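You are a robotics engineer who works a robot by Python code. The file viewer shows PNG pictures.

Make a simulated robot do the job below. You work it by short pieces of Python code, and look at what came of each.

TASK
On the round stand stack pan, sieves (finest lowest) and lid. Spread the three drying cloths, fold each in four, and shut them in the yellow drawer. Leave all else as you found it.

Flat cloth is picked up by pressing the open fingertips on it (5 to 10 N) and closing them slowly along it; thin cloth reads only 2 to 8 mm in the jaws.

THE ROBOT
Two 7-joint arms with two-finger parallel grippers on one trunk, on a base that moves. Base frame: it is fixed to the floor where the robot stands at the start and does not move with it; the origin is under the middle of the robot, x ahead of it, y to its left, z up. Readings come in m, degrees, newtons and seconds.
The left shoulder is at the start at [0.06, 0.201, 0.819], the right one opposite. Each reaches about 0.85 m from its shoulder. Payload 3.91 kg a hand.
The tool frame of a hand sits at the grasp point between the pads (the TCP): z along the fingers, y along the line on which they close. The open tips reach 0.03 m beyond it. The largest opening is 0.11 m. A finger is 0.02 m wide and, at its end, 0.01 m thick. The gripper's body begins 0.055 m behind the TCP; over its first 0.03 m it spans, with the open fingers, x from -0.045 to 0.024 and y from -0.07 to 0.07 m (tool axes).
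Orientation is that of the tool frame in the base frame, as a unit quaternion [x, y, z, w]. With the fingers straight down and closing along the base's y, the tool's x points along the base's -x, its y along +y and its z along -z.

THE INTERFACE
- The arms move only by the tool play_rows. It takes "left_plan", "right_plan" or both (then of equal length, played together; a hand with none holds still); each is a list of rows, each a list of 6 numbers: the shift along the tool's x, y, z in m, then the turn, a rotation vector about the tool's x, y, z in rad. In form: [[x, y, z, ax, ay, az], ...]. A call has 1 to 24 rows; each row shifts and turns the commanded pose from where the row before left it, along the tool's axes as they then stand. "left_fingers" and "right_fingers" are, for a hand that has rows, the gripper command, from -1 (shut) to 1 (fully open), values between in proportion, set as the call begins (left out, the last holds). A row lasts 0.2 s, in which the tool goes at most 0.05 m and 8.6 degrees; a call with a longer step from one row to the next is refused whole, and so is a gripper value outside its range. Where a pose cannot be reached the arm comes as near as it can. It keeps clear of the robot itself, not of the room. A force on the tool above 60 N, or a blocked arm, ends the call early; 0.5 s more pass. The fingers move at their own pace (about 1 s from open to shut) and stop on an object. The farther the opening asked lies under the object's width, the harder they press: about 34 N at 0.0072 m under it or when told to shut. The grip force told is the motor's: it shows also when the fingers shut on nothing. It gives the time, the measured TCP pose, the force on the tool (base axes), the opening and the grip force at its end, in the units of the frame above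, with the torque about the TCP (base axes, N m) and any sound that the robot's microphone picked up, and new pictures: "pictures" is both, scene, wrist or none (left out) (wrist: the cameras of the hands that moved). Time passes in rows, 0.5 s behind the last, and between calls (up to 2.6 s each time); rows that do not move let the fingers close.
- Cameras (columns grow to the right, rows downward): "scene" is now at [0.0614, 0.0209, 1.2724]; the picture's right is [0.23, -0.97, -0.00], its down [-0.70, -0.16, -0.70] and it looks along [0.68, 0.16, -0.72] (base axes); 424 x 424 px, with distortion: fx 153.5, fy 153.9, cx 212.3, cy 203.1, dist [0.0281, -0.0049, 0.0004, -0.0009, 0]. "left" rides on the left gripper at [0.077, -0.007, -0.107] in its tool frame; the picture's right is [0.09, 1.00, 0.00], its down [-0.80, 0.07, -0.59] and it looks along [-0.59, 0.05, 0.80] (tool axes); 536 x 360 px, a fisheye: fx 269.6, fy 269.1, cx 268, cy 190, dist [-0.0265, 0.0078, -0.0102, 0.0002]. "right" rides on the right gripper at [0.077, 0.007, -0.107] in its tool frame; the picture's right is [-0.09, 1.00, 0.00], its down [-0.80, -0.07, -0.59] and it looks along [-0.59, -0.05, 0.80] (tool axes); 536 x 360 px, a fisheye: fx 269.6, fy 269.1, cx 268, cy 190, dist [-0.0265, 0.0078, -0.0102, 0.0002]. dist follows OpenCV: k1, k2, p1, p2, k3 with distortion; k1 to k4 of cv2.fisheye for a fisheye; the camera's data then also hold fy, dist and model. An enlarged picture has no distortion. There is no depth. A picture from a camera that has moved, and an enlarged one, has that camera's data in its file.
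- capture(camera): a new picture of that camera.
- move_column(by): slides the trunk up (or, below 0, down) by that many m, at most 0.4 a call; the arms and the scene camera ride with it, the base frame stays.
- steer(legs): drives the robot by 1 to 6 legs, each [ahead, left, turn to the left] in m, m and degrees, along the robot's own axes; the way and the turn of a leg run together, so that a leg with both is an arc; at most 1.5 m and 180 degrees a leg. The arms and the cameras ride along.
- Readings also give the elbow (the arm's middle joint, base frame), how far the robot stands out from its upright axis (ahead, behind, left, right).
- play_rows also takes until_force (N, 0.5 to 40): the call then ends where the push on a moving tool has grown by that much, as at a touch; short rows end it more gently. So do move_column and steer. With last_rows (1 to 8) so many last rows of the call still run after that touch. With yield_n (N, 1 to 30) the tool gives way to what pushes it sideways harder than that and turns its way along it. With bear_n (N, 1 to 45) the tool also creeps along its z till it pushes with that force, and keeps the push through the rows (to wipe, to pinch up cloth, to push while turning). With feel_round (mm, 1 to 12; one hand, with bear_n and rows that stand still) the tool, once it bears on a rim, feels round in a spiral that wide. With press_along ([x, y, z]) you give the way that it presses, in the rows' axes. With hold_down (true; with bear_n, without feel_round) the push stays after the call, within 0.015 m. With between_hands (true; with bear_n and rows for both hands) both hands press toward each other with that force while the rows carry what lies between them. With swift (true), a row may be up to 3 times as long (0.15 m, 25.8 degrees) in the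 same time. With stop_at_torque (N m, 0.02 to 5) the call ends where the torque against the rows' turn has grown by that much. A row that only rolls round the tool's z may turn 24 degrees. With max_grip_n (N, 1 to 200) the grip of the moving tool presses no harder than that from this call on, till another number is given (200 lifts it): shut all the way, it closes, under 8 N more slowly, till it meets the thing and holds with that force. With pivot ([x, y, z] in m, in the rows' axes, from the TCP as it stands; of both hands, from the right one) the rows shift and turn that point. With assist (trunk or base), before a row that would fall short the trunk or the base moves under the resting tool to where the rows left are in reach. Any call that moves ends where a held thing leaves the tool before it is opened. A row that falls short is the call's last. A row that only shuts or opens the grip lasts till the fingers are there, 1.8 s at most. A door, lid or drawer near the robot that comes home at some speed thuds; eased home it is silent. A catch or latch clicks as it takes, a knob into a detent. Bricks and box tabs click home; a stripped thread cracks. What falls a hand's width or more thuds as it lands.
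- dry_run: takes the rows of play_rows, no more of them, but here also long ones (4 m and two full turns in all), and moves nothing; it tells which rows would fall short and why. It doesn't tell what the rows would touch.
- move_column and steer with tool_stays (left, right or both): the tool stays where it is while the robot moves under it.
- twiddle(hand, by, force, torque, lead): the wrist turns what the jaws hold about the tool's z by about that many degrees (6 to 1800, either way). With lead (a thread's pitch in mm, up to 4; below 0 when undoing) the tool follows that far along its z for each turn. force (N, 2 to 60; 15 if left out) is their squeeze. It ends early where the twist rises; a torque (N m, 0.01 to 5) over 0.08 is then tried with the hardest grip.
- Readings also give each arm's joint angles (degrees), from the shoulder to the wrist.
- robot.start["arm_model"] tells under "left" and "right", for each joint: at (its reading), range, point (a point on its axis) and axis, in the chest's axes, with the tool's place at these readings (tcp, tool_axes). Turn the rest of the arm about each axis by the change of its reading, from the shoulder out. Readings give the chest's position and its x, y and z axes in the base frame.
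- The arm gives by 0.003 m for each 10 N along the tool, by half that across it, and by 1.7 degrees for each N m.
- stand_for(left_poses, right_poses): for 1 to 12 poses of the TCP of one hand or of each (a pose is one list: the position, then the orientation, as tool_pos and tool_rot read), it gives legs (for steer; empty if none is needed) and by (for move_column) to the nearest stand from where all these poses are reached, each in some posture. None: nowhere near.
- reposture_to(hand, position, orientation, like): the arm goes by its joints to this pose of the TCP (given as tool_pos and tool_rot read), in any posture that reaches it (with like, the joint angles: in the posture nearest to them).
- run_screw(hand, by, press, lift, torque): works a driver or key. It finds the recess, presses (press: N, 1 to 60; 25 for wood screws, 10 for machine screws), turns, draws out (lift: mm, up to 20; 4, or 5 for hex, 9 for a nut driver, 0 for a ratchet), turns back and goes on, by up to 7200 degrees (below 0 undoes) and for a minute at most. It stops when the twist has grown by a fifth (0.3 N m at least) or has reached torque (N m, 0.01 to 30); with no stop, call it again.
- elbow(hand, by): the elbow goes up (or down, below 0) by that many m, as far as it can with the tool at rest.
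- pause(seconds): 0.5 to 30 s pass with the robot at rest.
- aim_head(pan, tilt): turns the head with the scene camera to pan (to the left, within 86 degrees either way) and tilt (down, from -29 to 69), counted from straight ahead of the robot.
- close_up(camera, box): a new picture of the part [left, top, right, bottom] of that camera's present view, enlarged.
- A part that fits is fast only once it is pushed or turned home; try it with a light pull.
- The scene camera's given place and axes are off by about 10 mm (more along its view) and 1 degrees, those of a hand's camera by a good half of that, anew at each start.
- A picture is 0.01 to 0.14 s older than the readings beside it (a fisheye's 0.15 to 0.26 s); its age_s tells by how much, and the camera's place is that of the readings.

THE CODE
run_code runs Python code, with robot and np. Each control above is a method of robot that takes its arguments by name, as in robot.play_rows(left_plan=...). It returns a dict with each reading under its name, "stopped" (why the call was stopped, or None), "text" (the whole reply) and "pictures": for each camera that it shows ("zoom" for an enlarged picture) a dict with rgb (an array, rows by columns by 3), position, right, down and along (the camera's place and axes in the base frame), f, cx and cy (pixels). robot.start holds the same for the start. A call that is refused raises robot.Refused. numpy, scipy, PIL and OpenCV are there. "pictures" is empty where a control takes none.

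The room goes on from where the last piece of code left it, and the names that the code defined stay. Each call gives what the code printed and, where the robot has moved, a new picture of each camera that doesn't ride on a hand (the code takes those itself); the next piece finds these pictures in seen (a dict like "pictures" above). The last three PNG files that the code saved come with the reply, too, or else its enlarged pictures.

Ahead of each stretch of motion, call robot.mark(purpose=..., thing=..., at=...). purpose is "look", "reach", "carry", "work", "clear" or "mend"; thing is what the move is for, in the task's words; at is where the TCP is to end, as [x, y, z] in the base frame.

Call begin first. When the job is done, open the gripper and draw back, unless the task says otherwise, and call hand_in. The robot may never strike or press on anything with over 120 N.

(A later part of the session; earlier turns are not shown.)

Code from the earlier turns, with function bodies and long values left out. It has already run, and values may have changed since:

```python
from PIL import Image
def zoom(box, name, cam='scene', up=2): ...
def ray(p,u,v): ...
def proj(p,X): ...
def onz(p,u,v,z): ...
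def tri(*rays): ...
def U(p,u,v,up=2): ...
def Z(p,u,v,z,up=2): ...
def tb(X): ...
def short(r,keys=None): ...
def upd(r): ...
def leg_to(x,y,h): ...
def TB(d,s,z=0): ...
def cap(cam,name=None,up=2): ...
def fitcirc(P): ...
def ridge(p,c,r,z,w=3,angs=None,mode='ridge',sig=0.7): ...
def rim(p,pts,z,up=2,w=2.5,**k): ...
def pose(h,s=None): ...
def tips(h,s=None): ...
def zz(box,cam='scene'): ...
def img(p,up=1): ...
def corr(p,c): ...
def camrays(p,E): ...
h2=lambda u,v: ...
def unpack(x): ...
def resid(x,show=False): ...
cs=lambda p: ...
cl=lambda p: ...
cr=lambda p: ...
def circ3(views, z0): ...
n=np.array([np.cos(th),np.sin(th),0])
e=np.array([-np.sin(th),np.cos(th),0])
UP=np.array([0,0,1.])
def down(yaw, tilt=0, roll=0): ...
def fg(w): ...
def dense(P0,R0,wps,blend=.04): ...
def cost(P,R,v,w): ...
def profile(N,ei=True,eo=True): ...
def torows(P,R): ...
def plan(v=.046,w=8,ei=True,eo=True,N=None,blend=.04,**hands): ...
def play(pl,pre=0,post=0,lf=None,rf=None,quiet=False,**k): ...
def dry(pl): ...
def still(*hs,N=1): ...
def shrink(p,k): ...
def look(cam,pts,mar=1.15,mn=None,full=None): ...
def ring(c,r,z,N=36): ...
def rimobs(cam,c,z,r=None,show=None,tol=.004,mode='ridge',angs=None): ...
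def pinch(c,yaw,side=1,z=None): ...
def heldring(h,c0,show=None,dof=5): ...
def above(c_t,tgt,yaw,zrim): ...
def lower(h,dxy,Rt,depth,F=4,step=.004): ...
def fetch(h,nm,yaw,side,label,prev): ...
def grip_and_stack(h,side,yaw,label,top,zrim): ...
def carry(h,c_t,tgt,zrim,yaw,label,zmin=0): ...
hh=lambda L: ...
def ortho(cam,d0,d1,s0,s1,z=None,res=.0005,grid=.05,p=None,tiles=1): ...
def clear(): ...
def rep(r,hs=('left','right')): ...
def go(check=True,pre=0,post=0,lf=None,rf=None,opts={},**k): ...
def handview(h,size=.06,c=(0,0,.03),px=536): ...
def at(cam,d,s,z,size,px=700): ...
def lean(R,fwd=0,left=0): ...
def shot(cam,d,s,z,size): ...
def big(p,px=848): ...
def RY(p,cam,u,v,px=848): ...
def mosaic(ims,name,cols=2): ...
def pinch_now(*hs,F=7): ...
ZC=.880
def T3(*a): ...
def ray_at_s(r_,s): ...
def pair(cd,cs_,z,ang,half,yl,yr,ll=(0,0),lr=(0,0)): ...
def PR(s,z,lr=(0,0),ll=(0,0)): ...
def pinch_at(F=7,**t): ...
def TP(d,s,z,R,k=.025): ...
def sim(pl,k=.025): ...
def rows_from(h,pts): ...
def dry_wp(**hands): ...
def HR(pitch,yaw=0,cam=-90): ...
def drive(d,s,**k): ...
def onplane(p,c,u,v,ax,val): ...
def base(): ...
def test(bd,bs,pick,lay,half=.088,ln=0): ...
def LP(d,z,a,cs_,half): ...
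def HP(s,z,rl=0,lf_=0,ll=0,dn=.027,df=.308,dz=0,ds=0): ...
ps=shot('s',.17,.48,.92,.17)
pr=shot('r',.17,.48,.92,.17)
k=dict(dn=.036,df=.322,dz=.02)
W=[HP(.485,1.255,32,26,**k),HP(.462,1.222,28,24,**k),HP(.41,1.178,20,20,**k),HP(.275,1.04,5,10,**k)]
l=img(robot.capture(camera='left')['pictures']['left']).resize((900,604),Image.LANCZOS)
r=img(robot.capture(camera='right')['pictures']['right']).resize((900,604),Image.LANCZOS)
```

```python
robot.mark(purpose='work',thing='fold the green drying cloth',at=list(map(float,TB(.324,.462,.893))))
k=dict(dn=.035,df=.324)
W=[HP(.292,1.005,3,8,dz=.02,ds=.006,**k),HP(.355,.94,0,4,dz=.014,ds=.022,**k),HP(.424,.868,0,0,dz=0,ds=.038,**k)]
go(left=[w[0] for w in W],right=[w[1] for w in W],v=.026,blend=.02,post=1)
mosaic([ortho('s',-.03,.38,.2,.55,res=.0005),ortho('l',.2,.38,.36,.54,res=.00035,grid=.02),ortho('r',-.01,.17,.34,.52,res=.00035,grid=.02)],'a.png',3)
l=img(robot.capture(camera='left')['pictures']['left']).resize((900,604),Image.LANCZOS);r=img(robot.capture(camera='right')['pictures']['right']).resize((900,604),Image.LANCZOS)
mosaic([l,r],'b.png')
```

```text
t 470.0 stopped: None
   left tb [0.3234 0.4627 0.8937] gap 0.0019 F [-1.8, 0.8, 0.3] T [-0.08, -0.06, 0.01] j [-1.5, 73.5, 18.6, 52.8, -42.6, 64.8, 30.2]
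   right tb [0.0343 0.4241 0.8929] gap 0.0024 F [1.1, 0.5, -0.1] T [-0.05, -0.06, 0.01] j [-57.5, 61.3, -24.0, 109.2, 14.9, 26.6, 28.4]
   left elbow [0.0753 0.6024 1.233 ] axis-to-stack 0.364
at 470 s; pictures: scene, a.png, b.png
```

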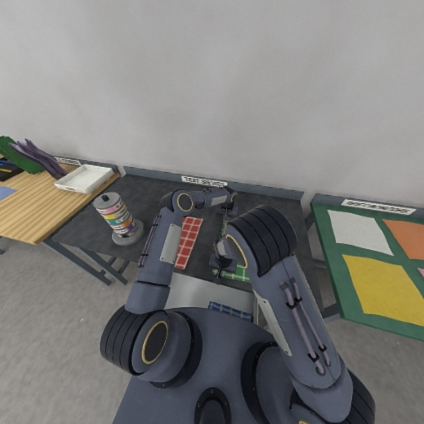

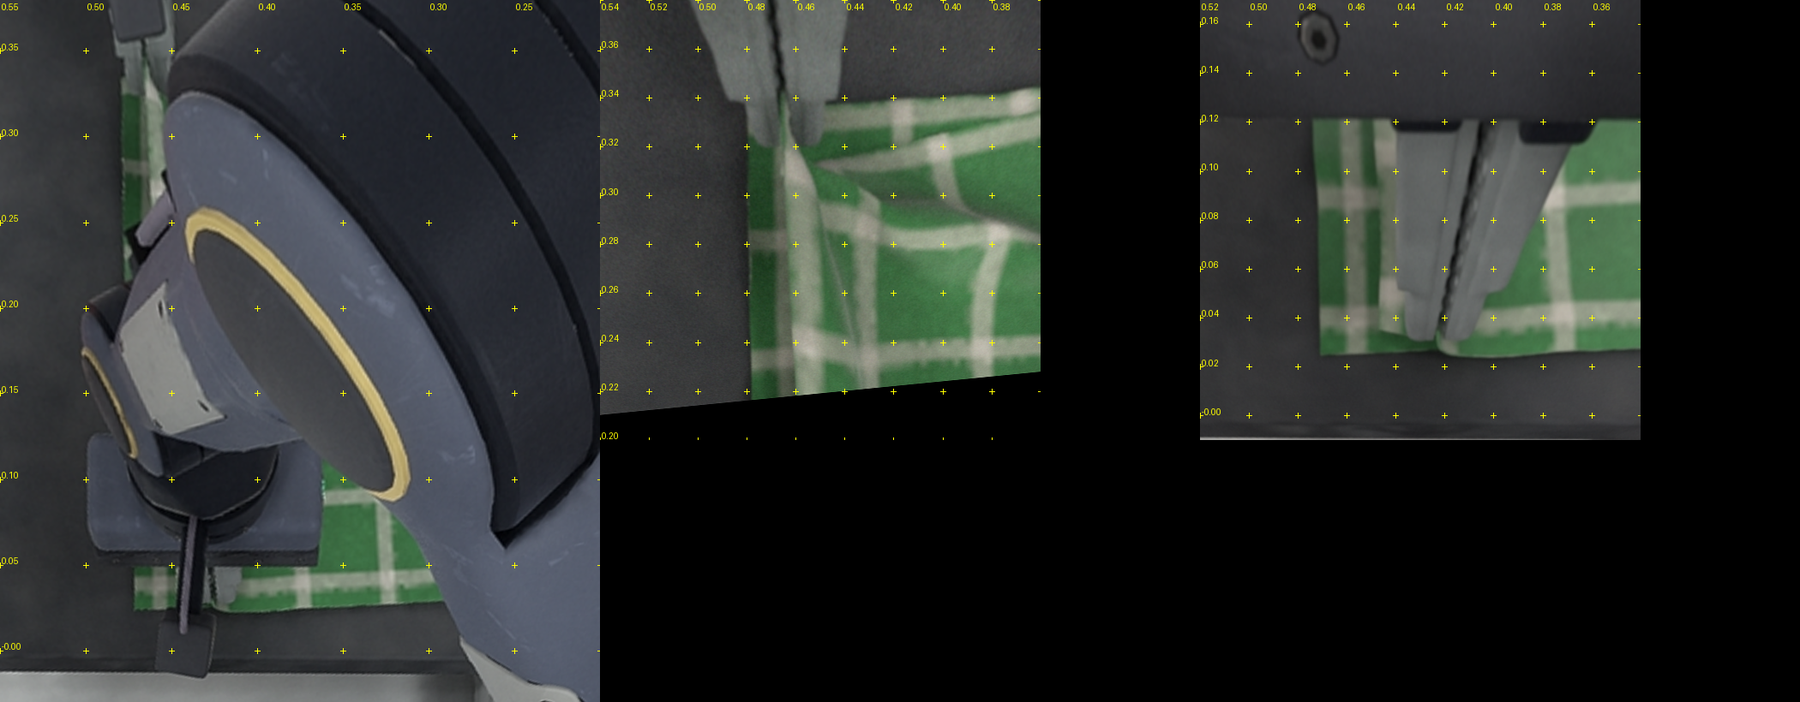

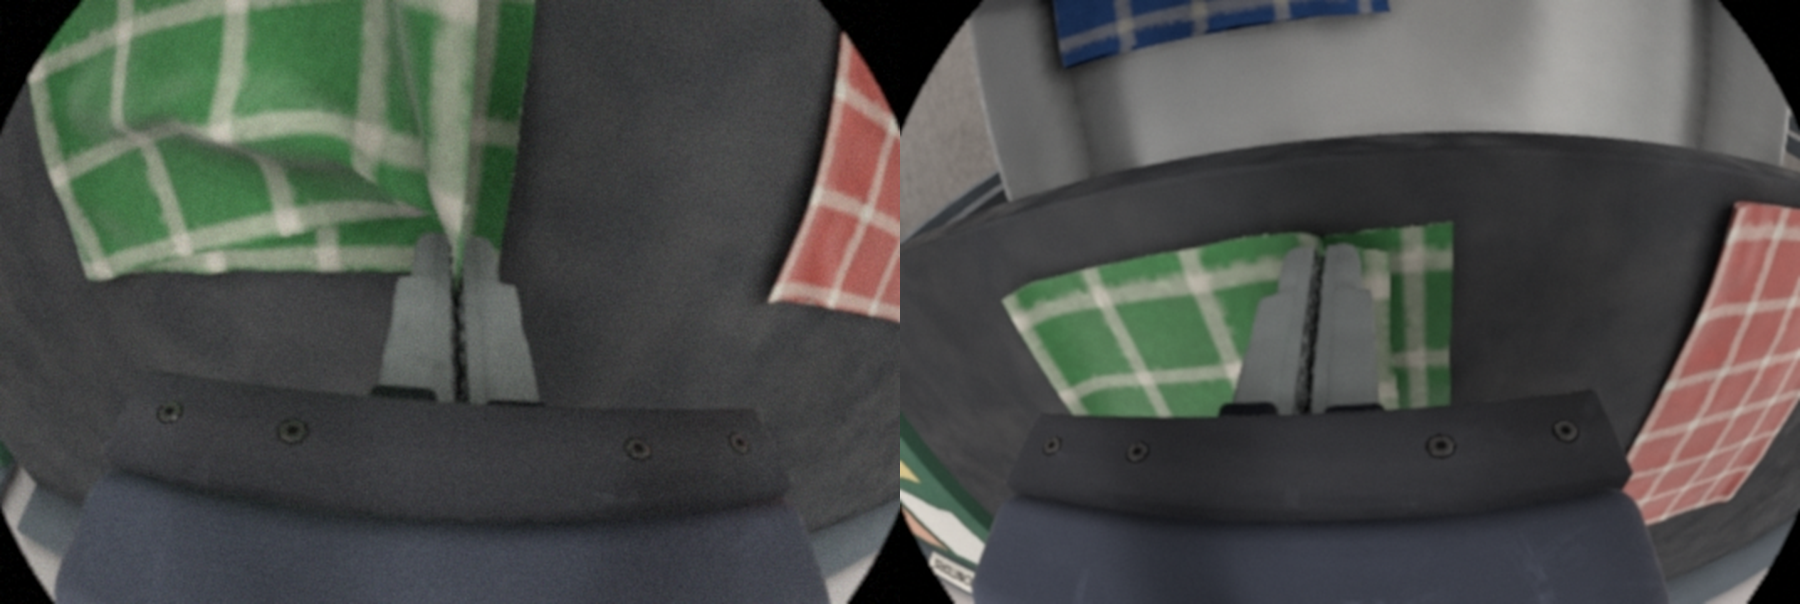

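```python
robot.mark(purpose='clear',thing='green drying cloth',at=list(map(float,TB(.18,.5,.96))))
Pl,Rl=pose('left');Pr,Rr=pose('right')
pl={'left_plan':rows_from('left',[(Pl+e*.005+n*.002-UP*.003,Rl),(Pl+e*.012+n*.005-UP*.003,Rl),(Pl+e*.014+n*.006+UP*.008,Rl)]),'right_plan':rows_from('right',[(Pr+e*.008-UP*.003,Rr),(Pr+e*.018-UP*.003,Rr),(Pr+e*.02+UP*.008,Rr)])}
play(pl,lf=.05,rf=.05)
Pl,Rl=pose('left');Pr,Rr=pose('right')
go(left=[(Pl+UP*.04,Rl),(TB(.19,.50,.965),down(-90))],right=[(Pr+UP*.04,Rr),(TB(.08,.3,.96),down(50)),(TB(.17,.25,.965),down(90))],blend=.03)
mosaic([ortho('s',-.01,.37,.22,.54,res=.00045),big(shot('s',.18,.37,.85,.2),844)],'a.png')
```

```text
t 471.2 stopped: None
   left tb [0.3298 0.4768 0.9023] gap 0.0502 F [0.0, 0.6, 0.7] T [-0.08, 0.01, -0.01] j [0.0, 73.1, 20.2, 51.4, -43.6, 66.6, 28.6]
   right tb [0.034  0.4439 0.9017] gap 0.0502 F [-0.3, 0.4, 0.1] T [-0.04, -0.03, 0.0] j [-60.3, 61.9, -24.5, 106.3, 15.1, 30.0, 31.1]
   left elbow [0.0741 0.6114 1.233 ] axis-to-stack 0.356
t 474.5 stopped: None
   left tb [0.1896 0.5001 0.9652] gap 0.0502 F [0.4, 0.8, 1.0] T [-0.1, 0.07, 0.0] j [13.6, 51.1, 36.3, 93.9, -56.1, 62.2, -40.9]
   right tb [0.1703 0.2494 0.9635] gap 0.0502 F [-0.4, 0.4, 0.0] T [-0.06, -0.04, 0.0] j [-17.0, 43.3, -8.6, 98.4, -19.5, 44.2, -65.0]
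   left elbow [0.0074 0.7084 1.317 ] axis-to-stack 0.329
at 474 s; pictures: scene, a.png
```

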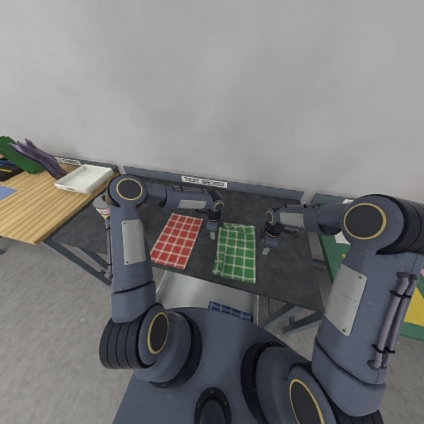

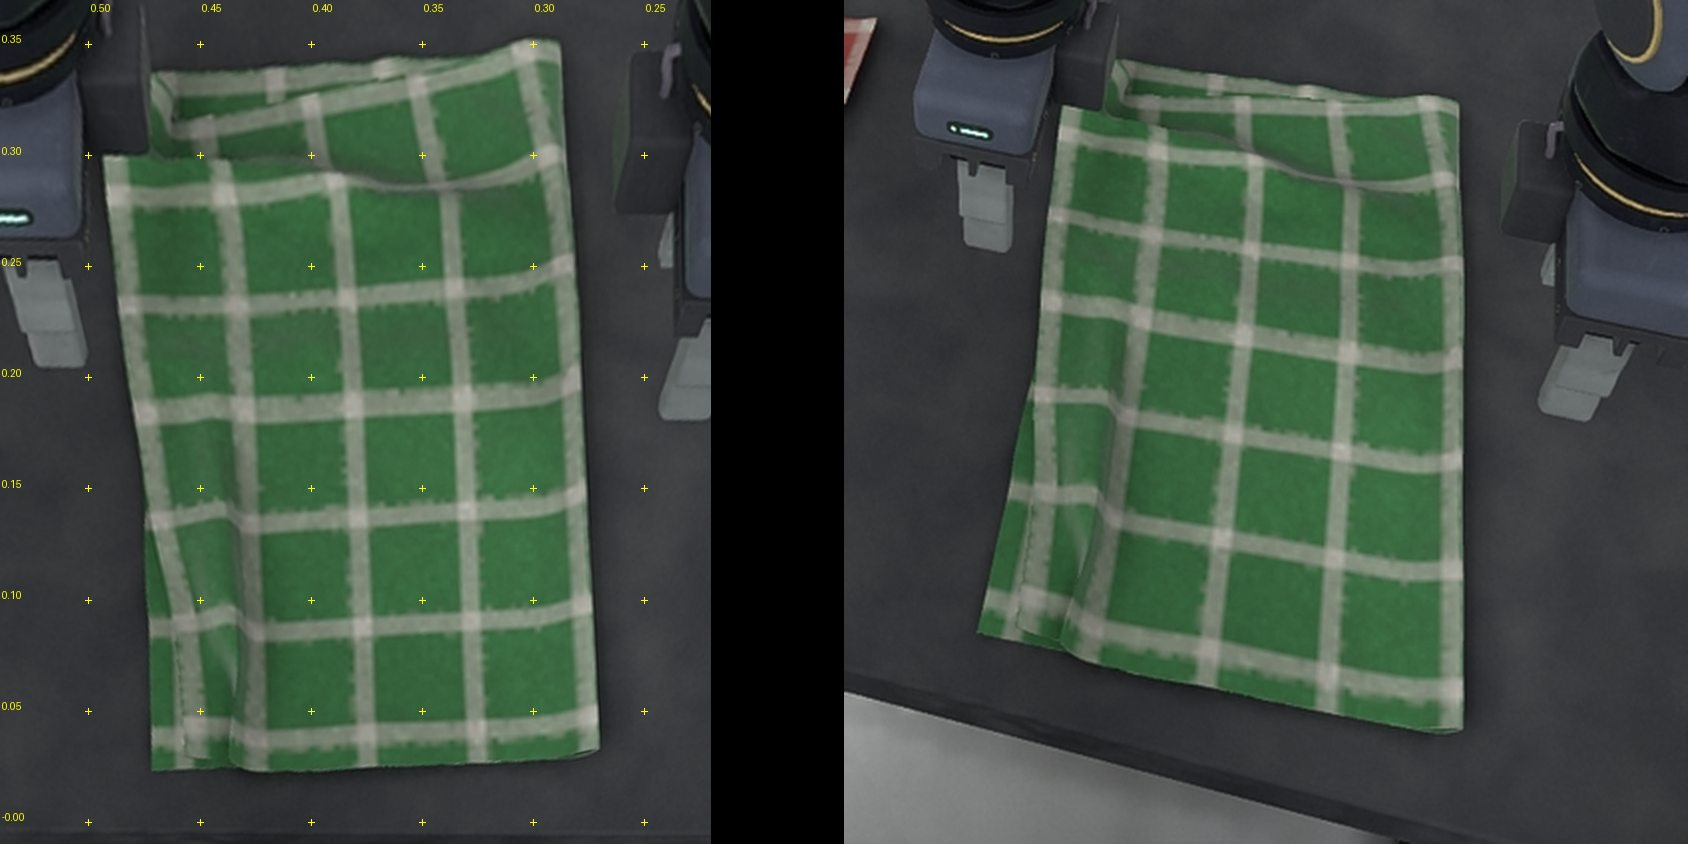

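```python
mosaic([big(shot('l',.3,.45,.86,.06),800),big(shot('s',.31,.45,.86,.045),800)],'a.png')
mosaic([ortho('l',.0,.36,.36,.54,res=.0004,grid=.02),ortho('r',.0,.36,.24,.42,res=.0004,grid=.02)],'b.png')
```

```text
at 474 s; pictures: a.png, b.png
```

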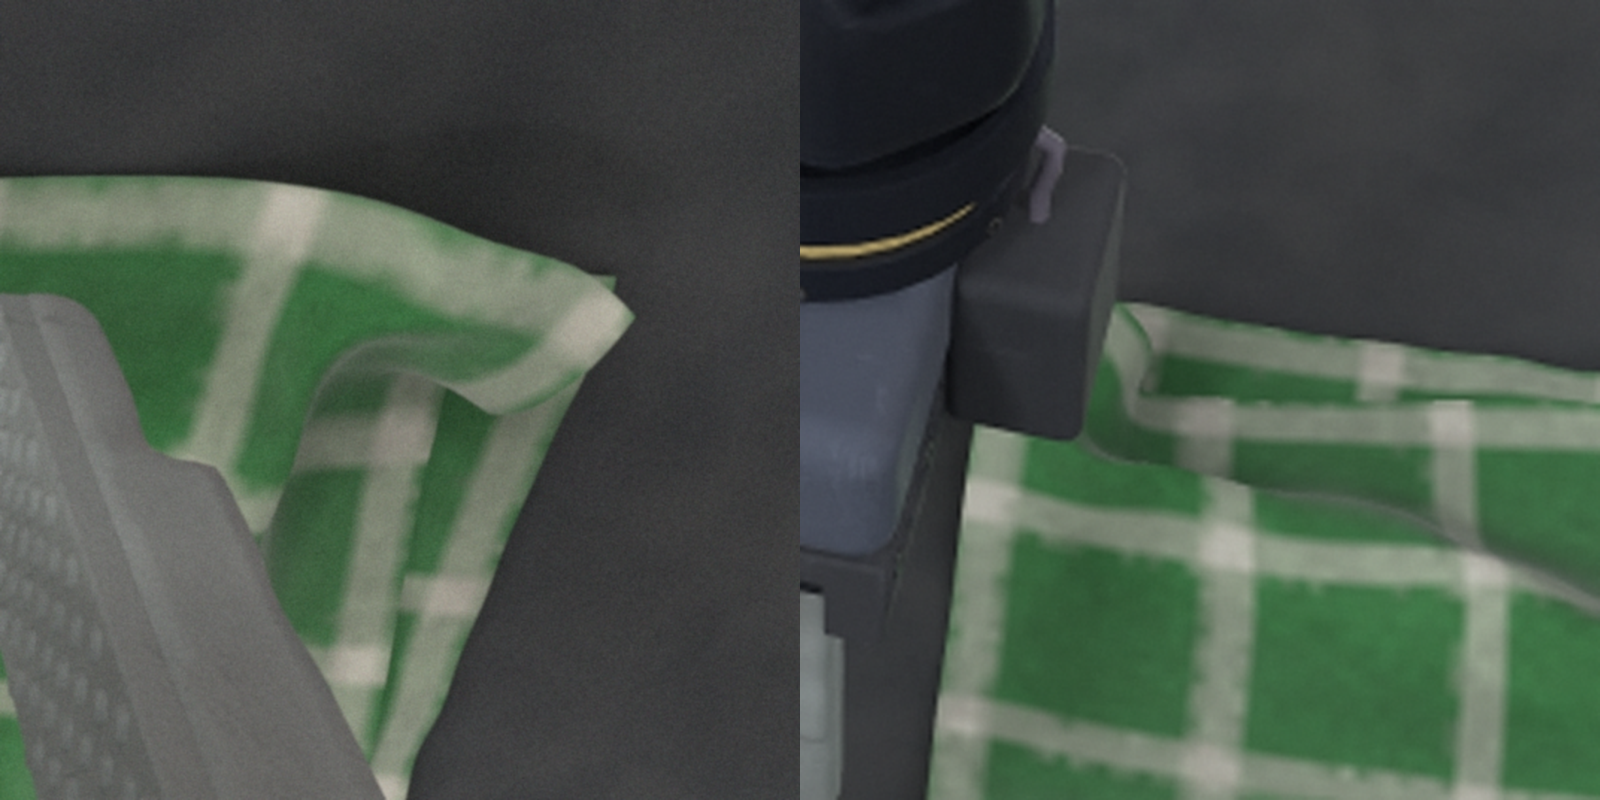

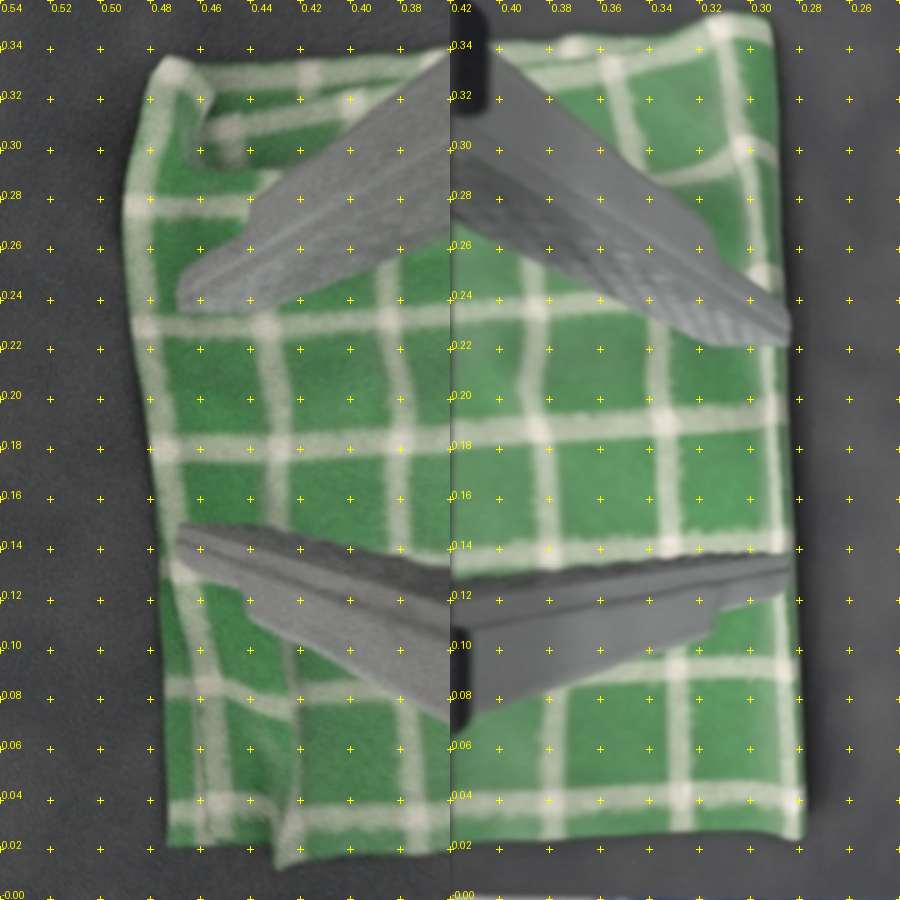

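```python
robot.mark(purpose='reach',thing='green drying cloth',at=list(map(float,TB(.1795,.461,ZC))))
go(left=[(TB(.181,.465,.92),down(-87.5)),(TB(.1795,.461,ZC+.008),down(-87.5))],right=[(TB(.184,.31,.92),down(92.5)),(TB(.1855,.314,ZC+.008),down(92.5))],blend=.02,post=1)
mosaic([ortho('l',.11,.25,.40,.53,res=.00022,grid=.02),ortho('r',.11,.25,.25,.38,res=.00022,grid=.02)],'b.png')
```

```text
t 475.6 stopped: None
   left tb [0.1802 0.4599 0.8878] gap 0.0502 F [-0.2, 0.8, 0.8] T [-0.1, -0.01, -0.01] j [8.9, 61.5, 30.8, 93.6, -63.2, 54.4, -29.2]
   right tb [0.1861 0.3144 0.8878] gap 0.0502 F [-0.1, 0.4, 0.1] T [-0.05, -0.01, 0.01] j [-20.8, 58.7, -8.2, 91.1, -20.7, 37.5, -59.3]
   left elbow [0.045  0.6763 1.276 ] axis-to-stack 0.321
at 476 s; pictures: scene, b.png
```

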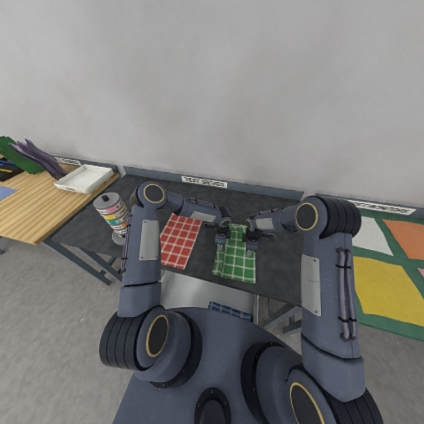

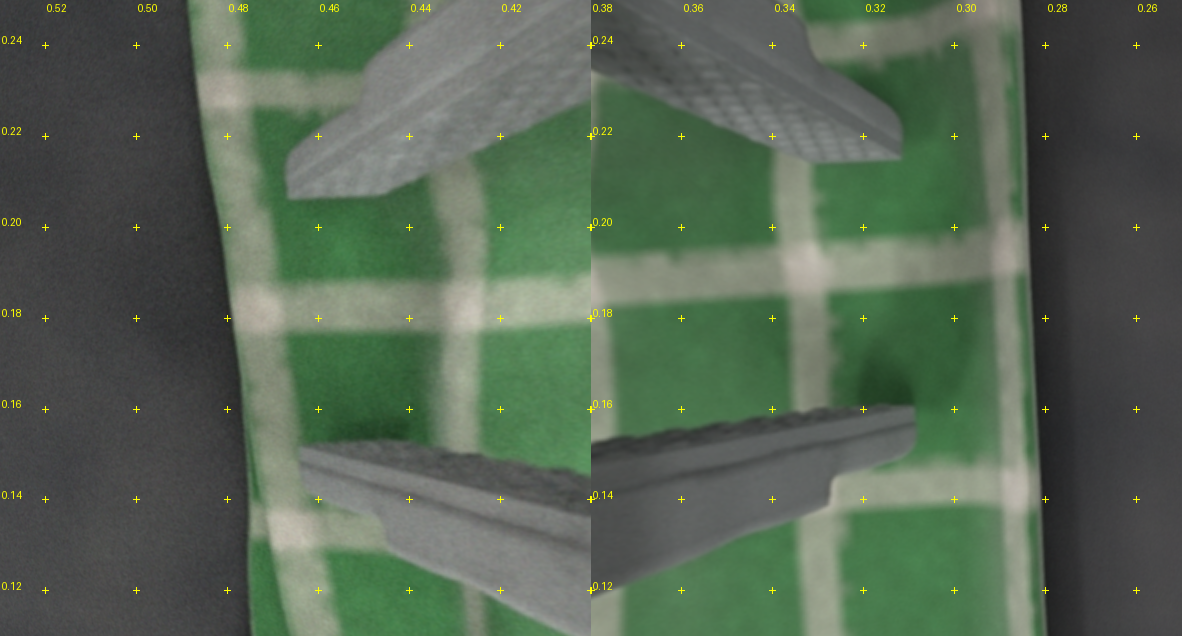

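```python
pinch_at(F=8,left=(.1795,.461),right=(.1865,.315))
mosaic([handview('left',.035,px=600),handview('right',.06,px=600),big(shot('s',.18,.38,.86,.16),600)],'a.png',3)
```

```text
touch z [0.8819, 0.8817] [[-0.6, 0.8, 8.4], [-0.9, -0.1, 8.6]] None
t 482.2 stopped: None
   left tb [0.18   0.4611 0.8819] gap 0.0041 F [-0.4, 1.0, 7.3] T [-0.02, 0.03, -0.01] j [8.7, 62.1, 29.9, 93.4, -63.6, 53.7, -28.9]
   right tb [0.1877 0.3154 0.8818] gap 0.0041 F [0.6, -0.1, 8.2] T [-0.06, 0.05, 0.01] j [-20.2, 59.7, -8.0, 90.5, -20.7, 36.8, -59.2]
   left elbow [0.0467 0.6737 1.273 ] axis-to-stack 0.321
at 482 s; pictures: scene, a.png
```

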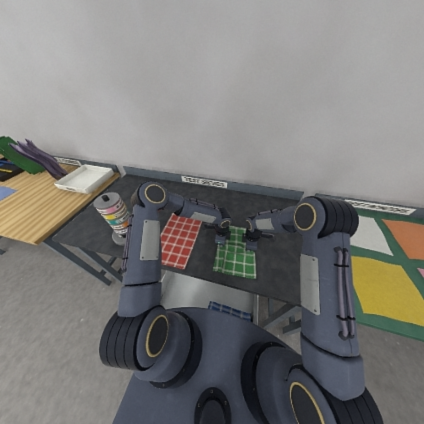

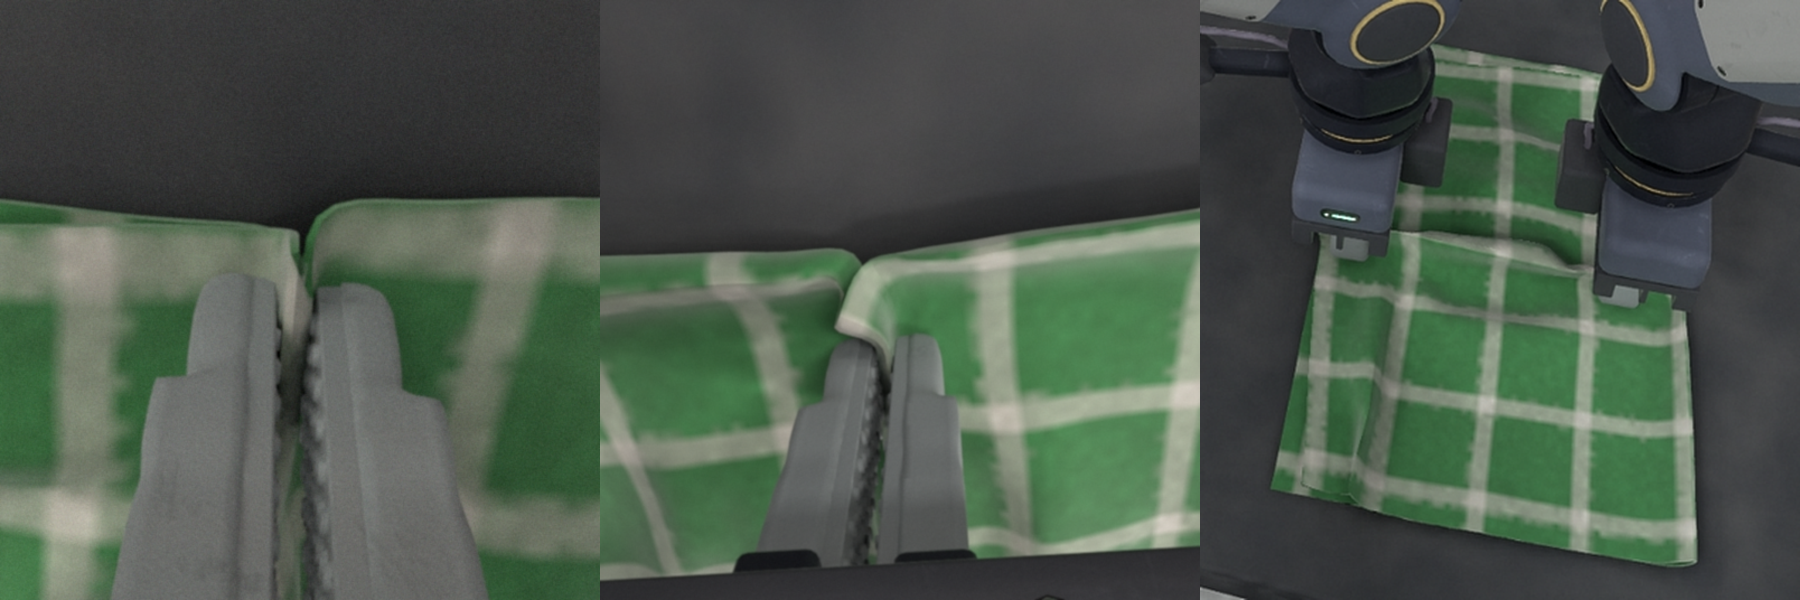

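```python
half=.0731
robot.mark(purpose='work',thing='fold the green drying cloth in four',at=list(map(float,TB(.11,.465,1.075))))
W=[pair(.1838,.3882,.93,3,half,-90.5,89.5),pair(.175,.3882,1.02,2,half,-90,90),pair(.112,.392,1.075,0,half,-90,90)]
go(left=[w[0] for w in W],right=[w[1] for w in W],v=.03,blend=.03,post=1)
mosaic([big(shot('s',.11,.39,.97,.15),600),handview('left',.08,c=(0,0,.1),px=600),handview('right',.08,c=(0,0,.1),px=600)],'a.png',3)
```

```text
t 484.6 stopped: None
   left tb [0.1112 0.4659 1.071 ] gap 0.0041 F [0.4, 0.4, 0.2] T [-0.05, 0.09, 0.01] j [10.3, 34.7, 44.9, 104.5, -44.5, 68.9, -34.8]
   right tb [0.1108 0.3189 1.0714] gap 0.0038 F [-0.1, 0.6, -0.2] T [-0.05, -0.01, 0.01] j [-30.7, 30.7, -4.8, 101.8, -18.2, 58.3, -52.7]
   left elbow [-0.0589  0.7057  1.388 ] axis-to-stack 0.401
at 486 s; pictures: scene, a.png
```

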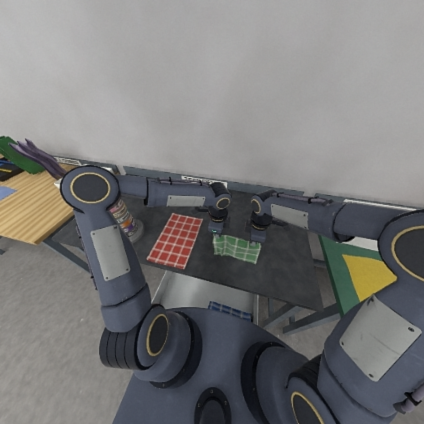

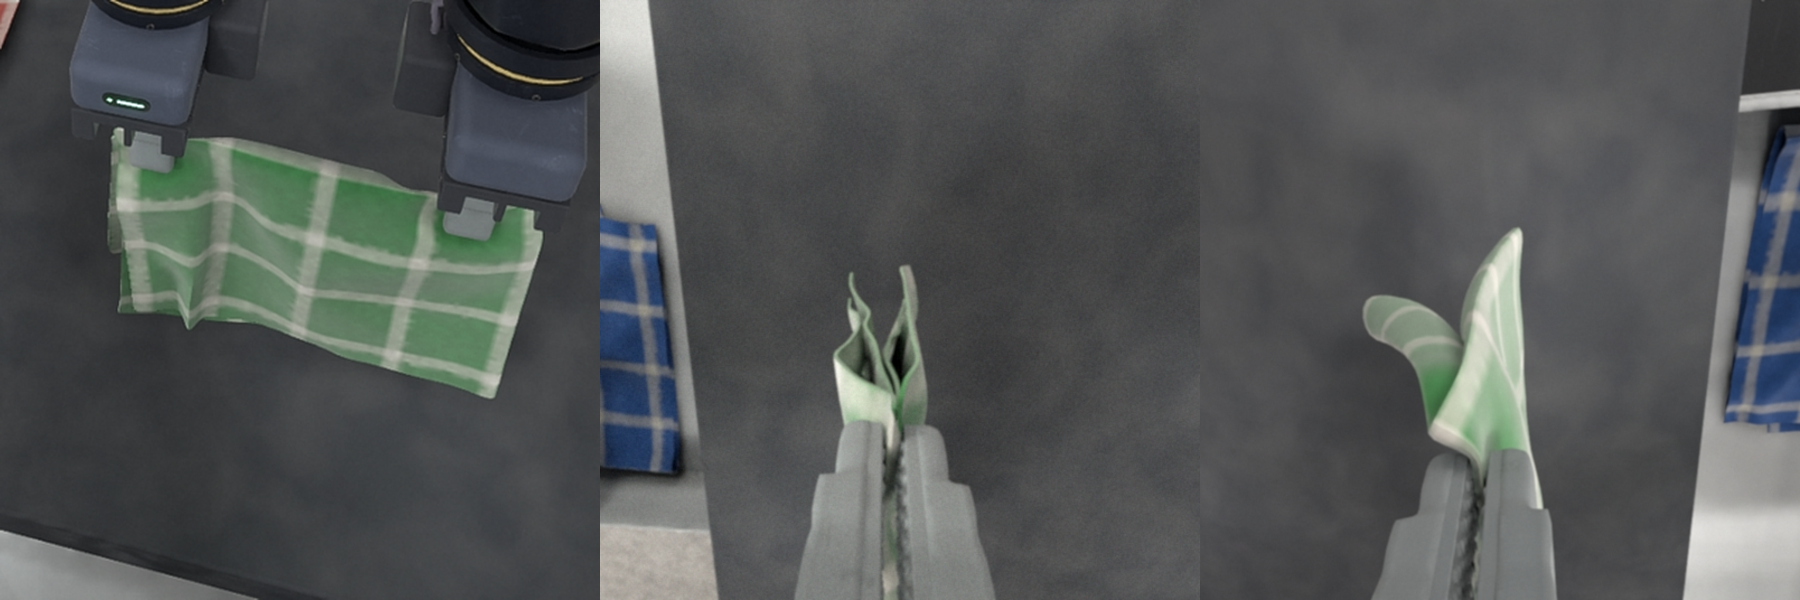

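```python
cs0=.601
robot.mark(purpose='carry',thing='green drying cloth',at=list(map(float,TB(-.18,cs0+half,.762))))
r=drive(-.467,.61)
for h in('left','right'):print(h,tb(pose(h)[0]))
W=[pair(-.06,cs0,1.035,0,half,-90,90),pair(-.058,cs0,.97,0,half,-90,90),pair(-.03,cs0,.925,0,half,-90,90)]
go(left=[w[0] for w in W],right=[w[1] for w in W],v=.03,blend=.02,post=2)
ps=shot('s',-.06,cs0,.8,.17);pl_=shot('l',-.04,.66,.77,.08);pr=shot('r',-.04,.52,.77,.08)
mosaic([big(ps,800),big(pl_,800)],'a.png');mosaic([big(pr,800),ortho('s',-.26,.04,.24,.72,z=.725,res=.0006)],'b.png')
```

```text
None [-0.4695  0.6181  0.    ] -13.0
left [-0.0514  0.7138  1.0715]
right [-0.0497  0.5661  1.0717]
t 491.2 stopped: None
   left tb [-0.0293  0.674   0.9249] gap 0.0041 F [0.1, 0.1, 0.6] T [-0.02, 0.05, 0.01] j [3.7, 55.5, 32.4, 102.5, -60.9, 54.3, -23.7]
   right tb [-0.0301  0.5282  0.9251] gap 0.0038 F [0.4, 0.2, 0.1] T [0.0, 0.06, 0.01] j [-21.3, 46.7, -8.7, 106.2, -23.6, 34.9, -53.8]
   left elbow [-0.1353  0.9063  1.313 ] axis-to-stack 0.269
at 491 s; pictures: scene, a.png, b.png
```

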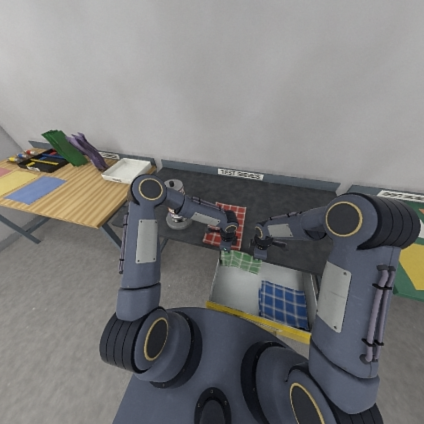

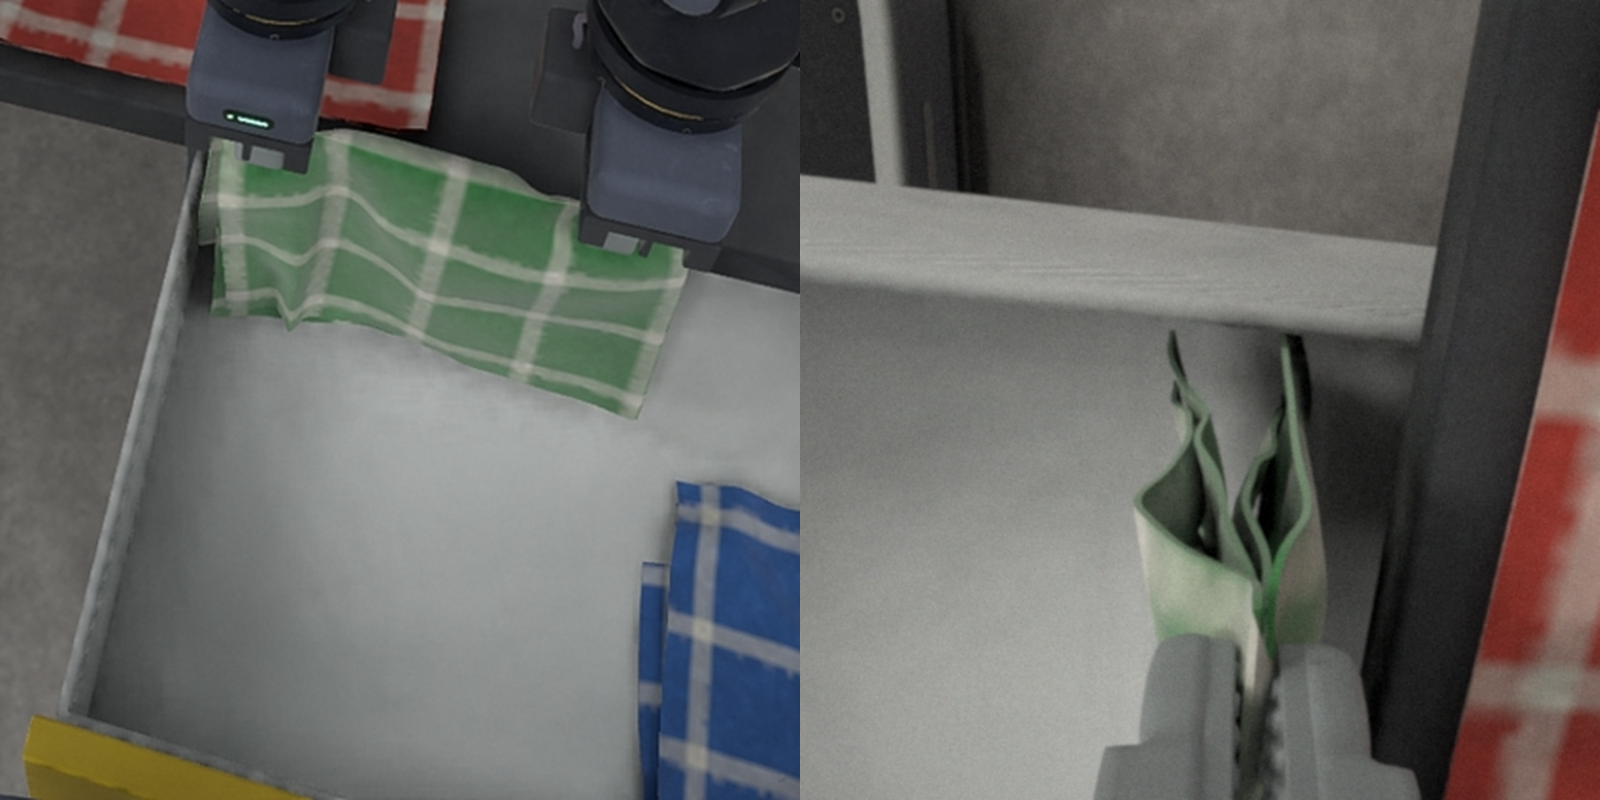

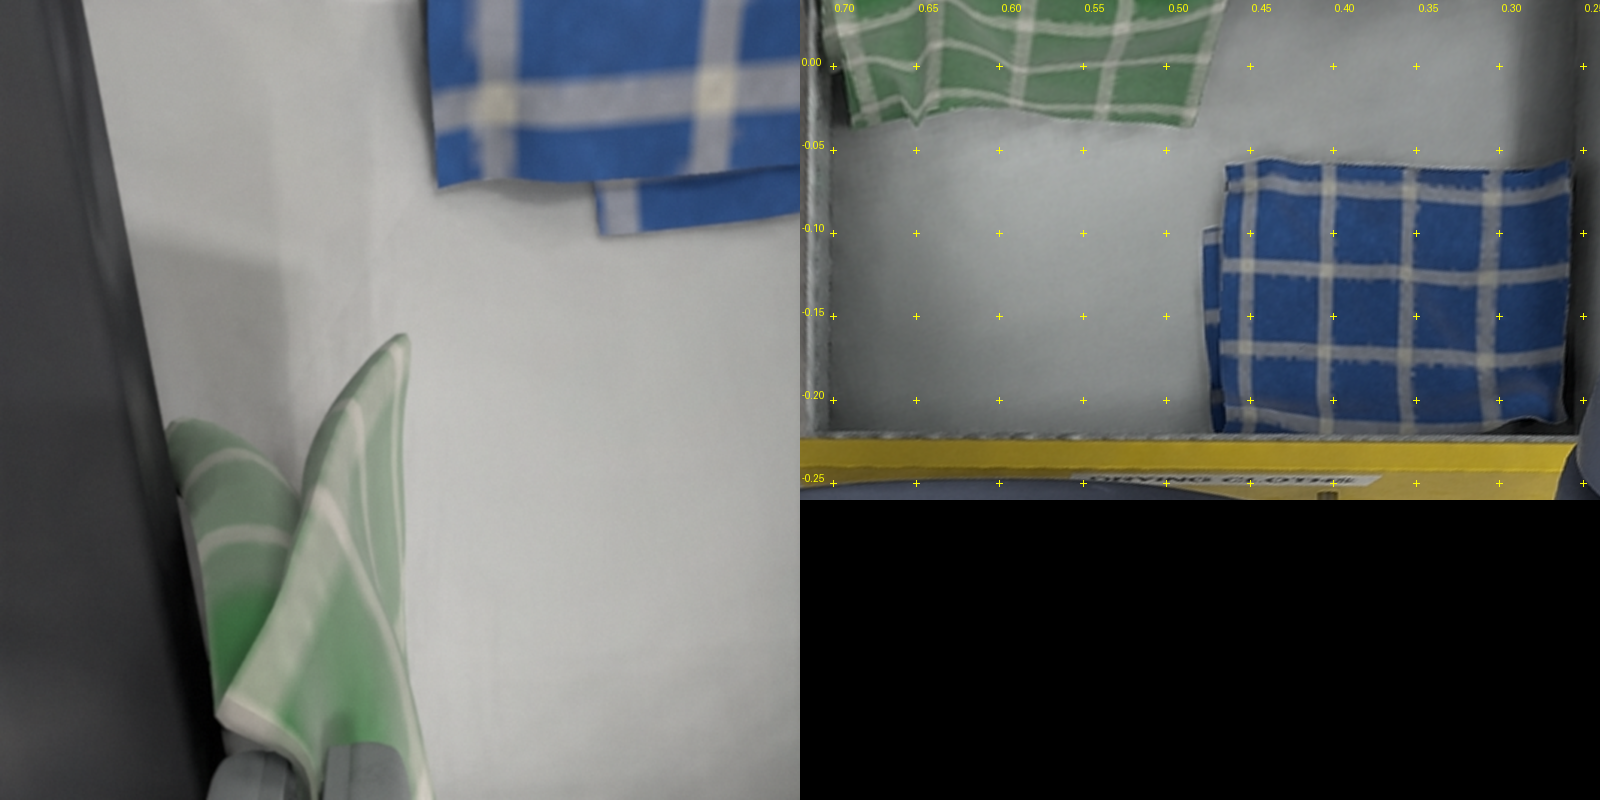

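```python
T3((ps,'s',211,316),(pl_,'l',371,331));T3((ps,'s',201,243),(pl_,'l',487,335));T3((ps,'s',638,417),(pr,'r',404,335))
```

```text
[-0.0487  0.6875  0.7489] [0.001, 0.001]
[-0.0248  0.6963  0.774 ] [0.0013, 0.0013]
[-0.0477  0.4901  0.7577] [0.0015, 0.0015]
at 491 s; pictures: none, as the robot has not moved
```

```python
cs0=.597
W=[LP(-.023,.905,12,cs0,half),LP(-.03,.89,15,cs0,half),LP(-.052,.872,15,cs0,half),LP(-.112,.82,8,cs0,half),LP(-.174,.766,0,cs0,half)]
go(left=[w[0] for w in W],right=[w[1] for w in W],v=.022,w=6,blend=.012,post=1)
mosaic([ortho('s',-.26,.04,.44,.74,z=.725,res=.00043),handview('left',.12,c=(0,0,.04),px=700)],'a.png');mosaic([handview('right',.12,c=(0,0,.04),px=700),big(shot('s',-.11,cs0,.74,.15),700)],'b.png')
```

```text
t 494.5 stopped: None
   left tb [-0.1743  0.6716  0.7658] gap 0.0041 F [-0.2, 0.5, 0.6] T [-0.08, -0.04, 0.0] j [-3.5, 76.3, 15.1, 120.1, -108.4, 36.7, 29.9]
   right tb [-0.1741  0.5246  0.7663] gap 0.0038 F [0.1, 0.3, 0.1] T [-0.02, 0.0, 0.01] j [-35.2, 76.7, -23.3, 124.2, -27.7, -11.5, -35.2]
   left elbow [-0.0846  0.8332  1.222 ] axis-to-stack 0.246
at 495 s; pictures: scene, a.png, b.png
```

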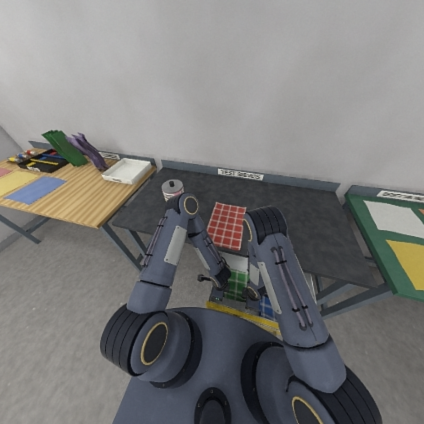

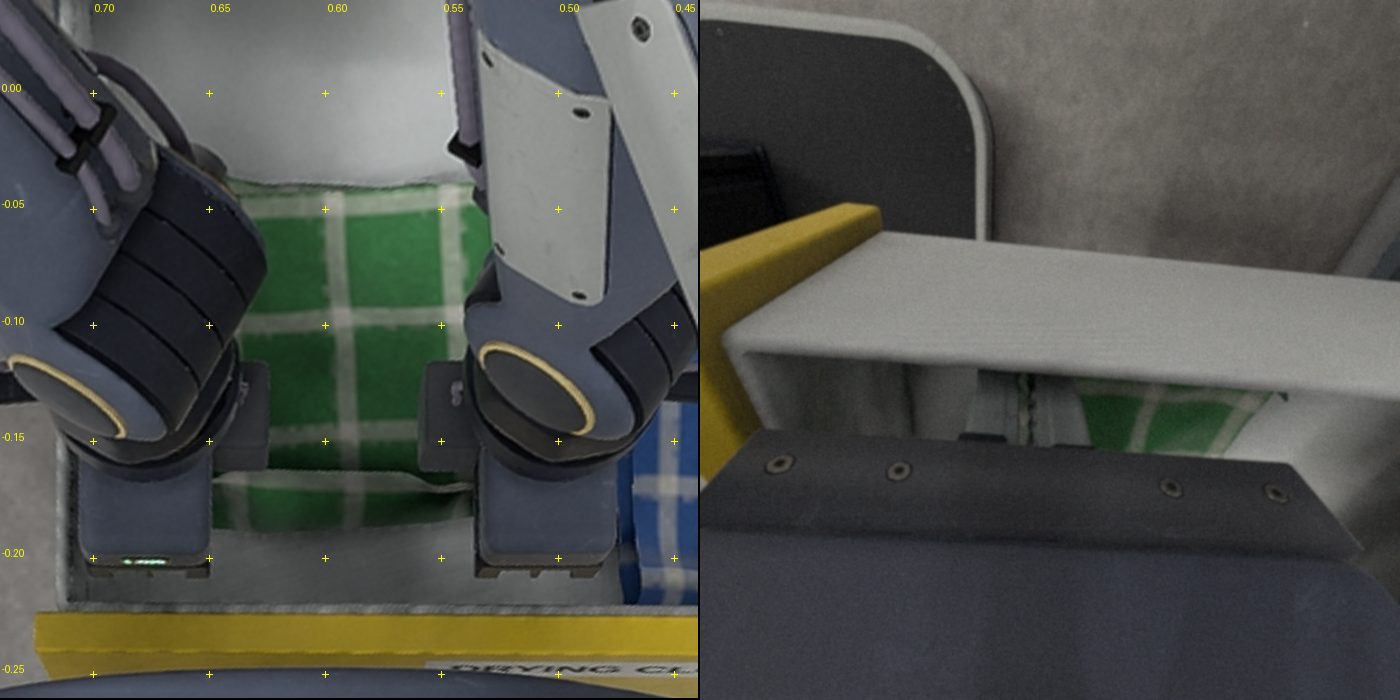

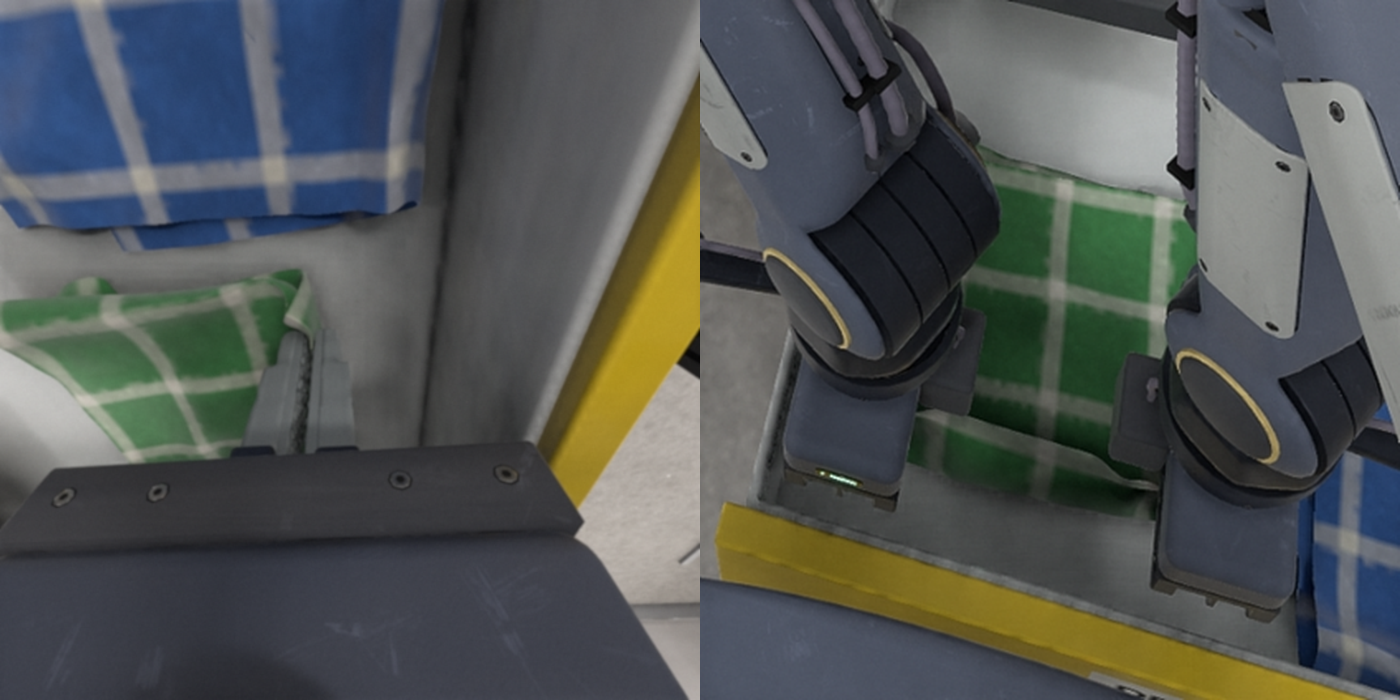

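```python
robot.mark(purpose='clear',thing='green drying cloth',at=list(map(float,TB(-.11,.74,.94))))
Pl,Rl=pose('left');Pr,Rr=pose('right')
st=[(0,0),(-.01,.002),(-.022,.005),(-.027,.012)]
play({'left_plan':rows_from('left',[(Pl+n*a+UP*b,Rl) for a,b in st]),'right_plan':rows_from('right',[(Pr+n*a+UP*b,Rr) for a,b in st])},lf=.026,rf=.026)
Pl,Rl=pose('left');Pr,Rr=pose('right')
go(left=[(Pl+UP*.06,Rl),(TB(-.16,.69,.89),Rl),(TB(-.10,.75,.94),Rl)],right=[(Pr+UP*.06,Rr),(TB(-.16,.52,.89),Rr),(TB(-.10,.50,.94),Rr)],blend=.02,v=.04)
mosaic([big(shot('s',-.11,cs0,.74,.16),700),ortho('s',-.26,.04,.44,.74,z=.725,res=.00043)],'a.png');mosaic([ortho('l',-.26,.04,.44,.74,z=.725,res=.00043),ortho('r',-.26,.04,.44,.74,z=.725,res=.00043)],'b.png')
```

```text
t 496.2 stopped: None
   left tb [-0.2013  0.672   0.7779] gap 0.0259 F [-0.2, 0.6, 0.4] T [-0.08, -0.02, -0.01] j [-3.9, 76.0, 16.8, 125.2, -112.4, 39.6, 36.7]
   right tb [-0.201   0.5245  0.7784] gap 0.0257 F [-0.1, 0.6, -0.2] T [-0.07, -0.01, 0.0] j [-39.4, 76.6, -23.9, 129.5, -25.1, -15.5, -34.5]
   left elbow [-0.0851  0.831   1.224 ] axis-to-stack 0.248
t 498.4 stopped: None
   left tb [-0.1008  0.7497  0.9403] gap 0.0259 F [0.1, 0.6, 0.7] T [-0.08, 0.03, -0.01] j [13.4, 41.5, 32.2, 121.8, -62.2, 46.9, -24.1]
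   right tb [-0.1007  0.5001  0.9401] gap 0.0257 F [-0.2, 0.4, -0.2] T [-0.04, -0.02, 0.01] j [-21.6, 37.1, -9.4, 122.0, -28.4, 29.1, -49.8]
   left elbow [-0.1953  0.9587  1.359 ] axis-to-stack 0.285
at 498 s; pictures: scene, a.png, b.png
```

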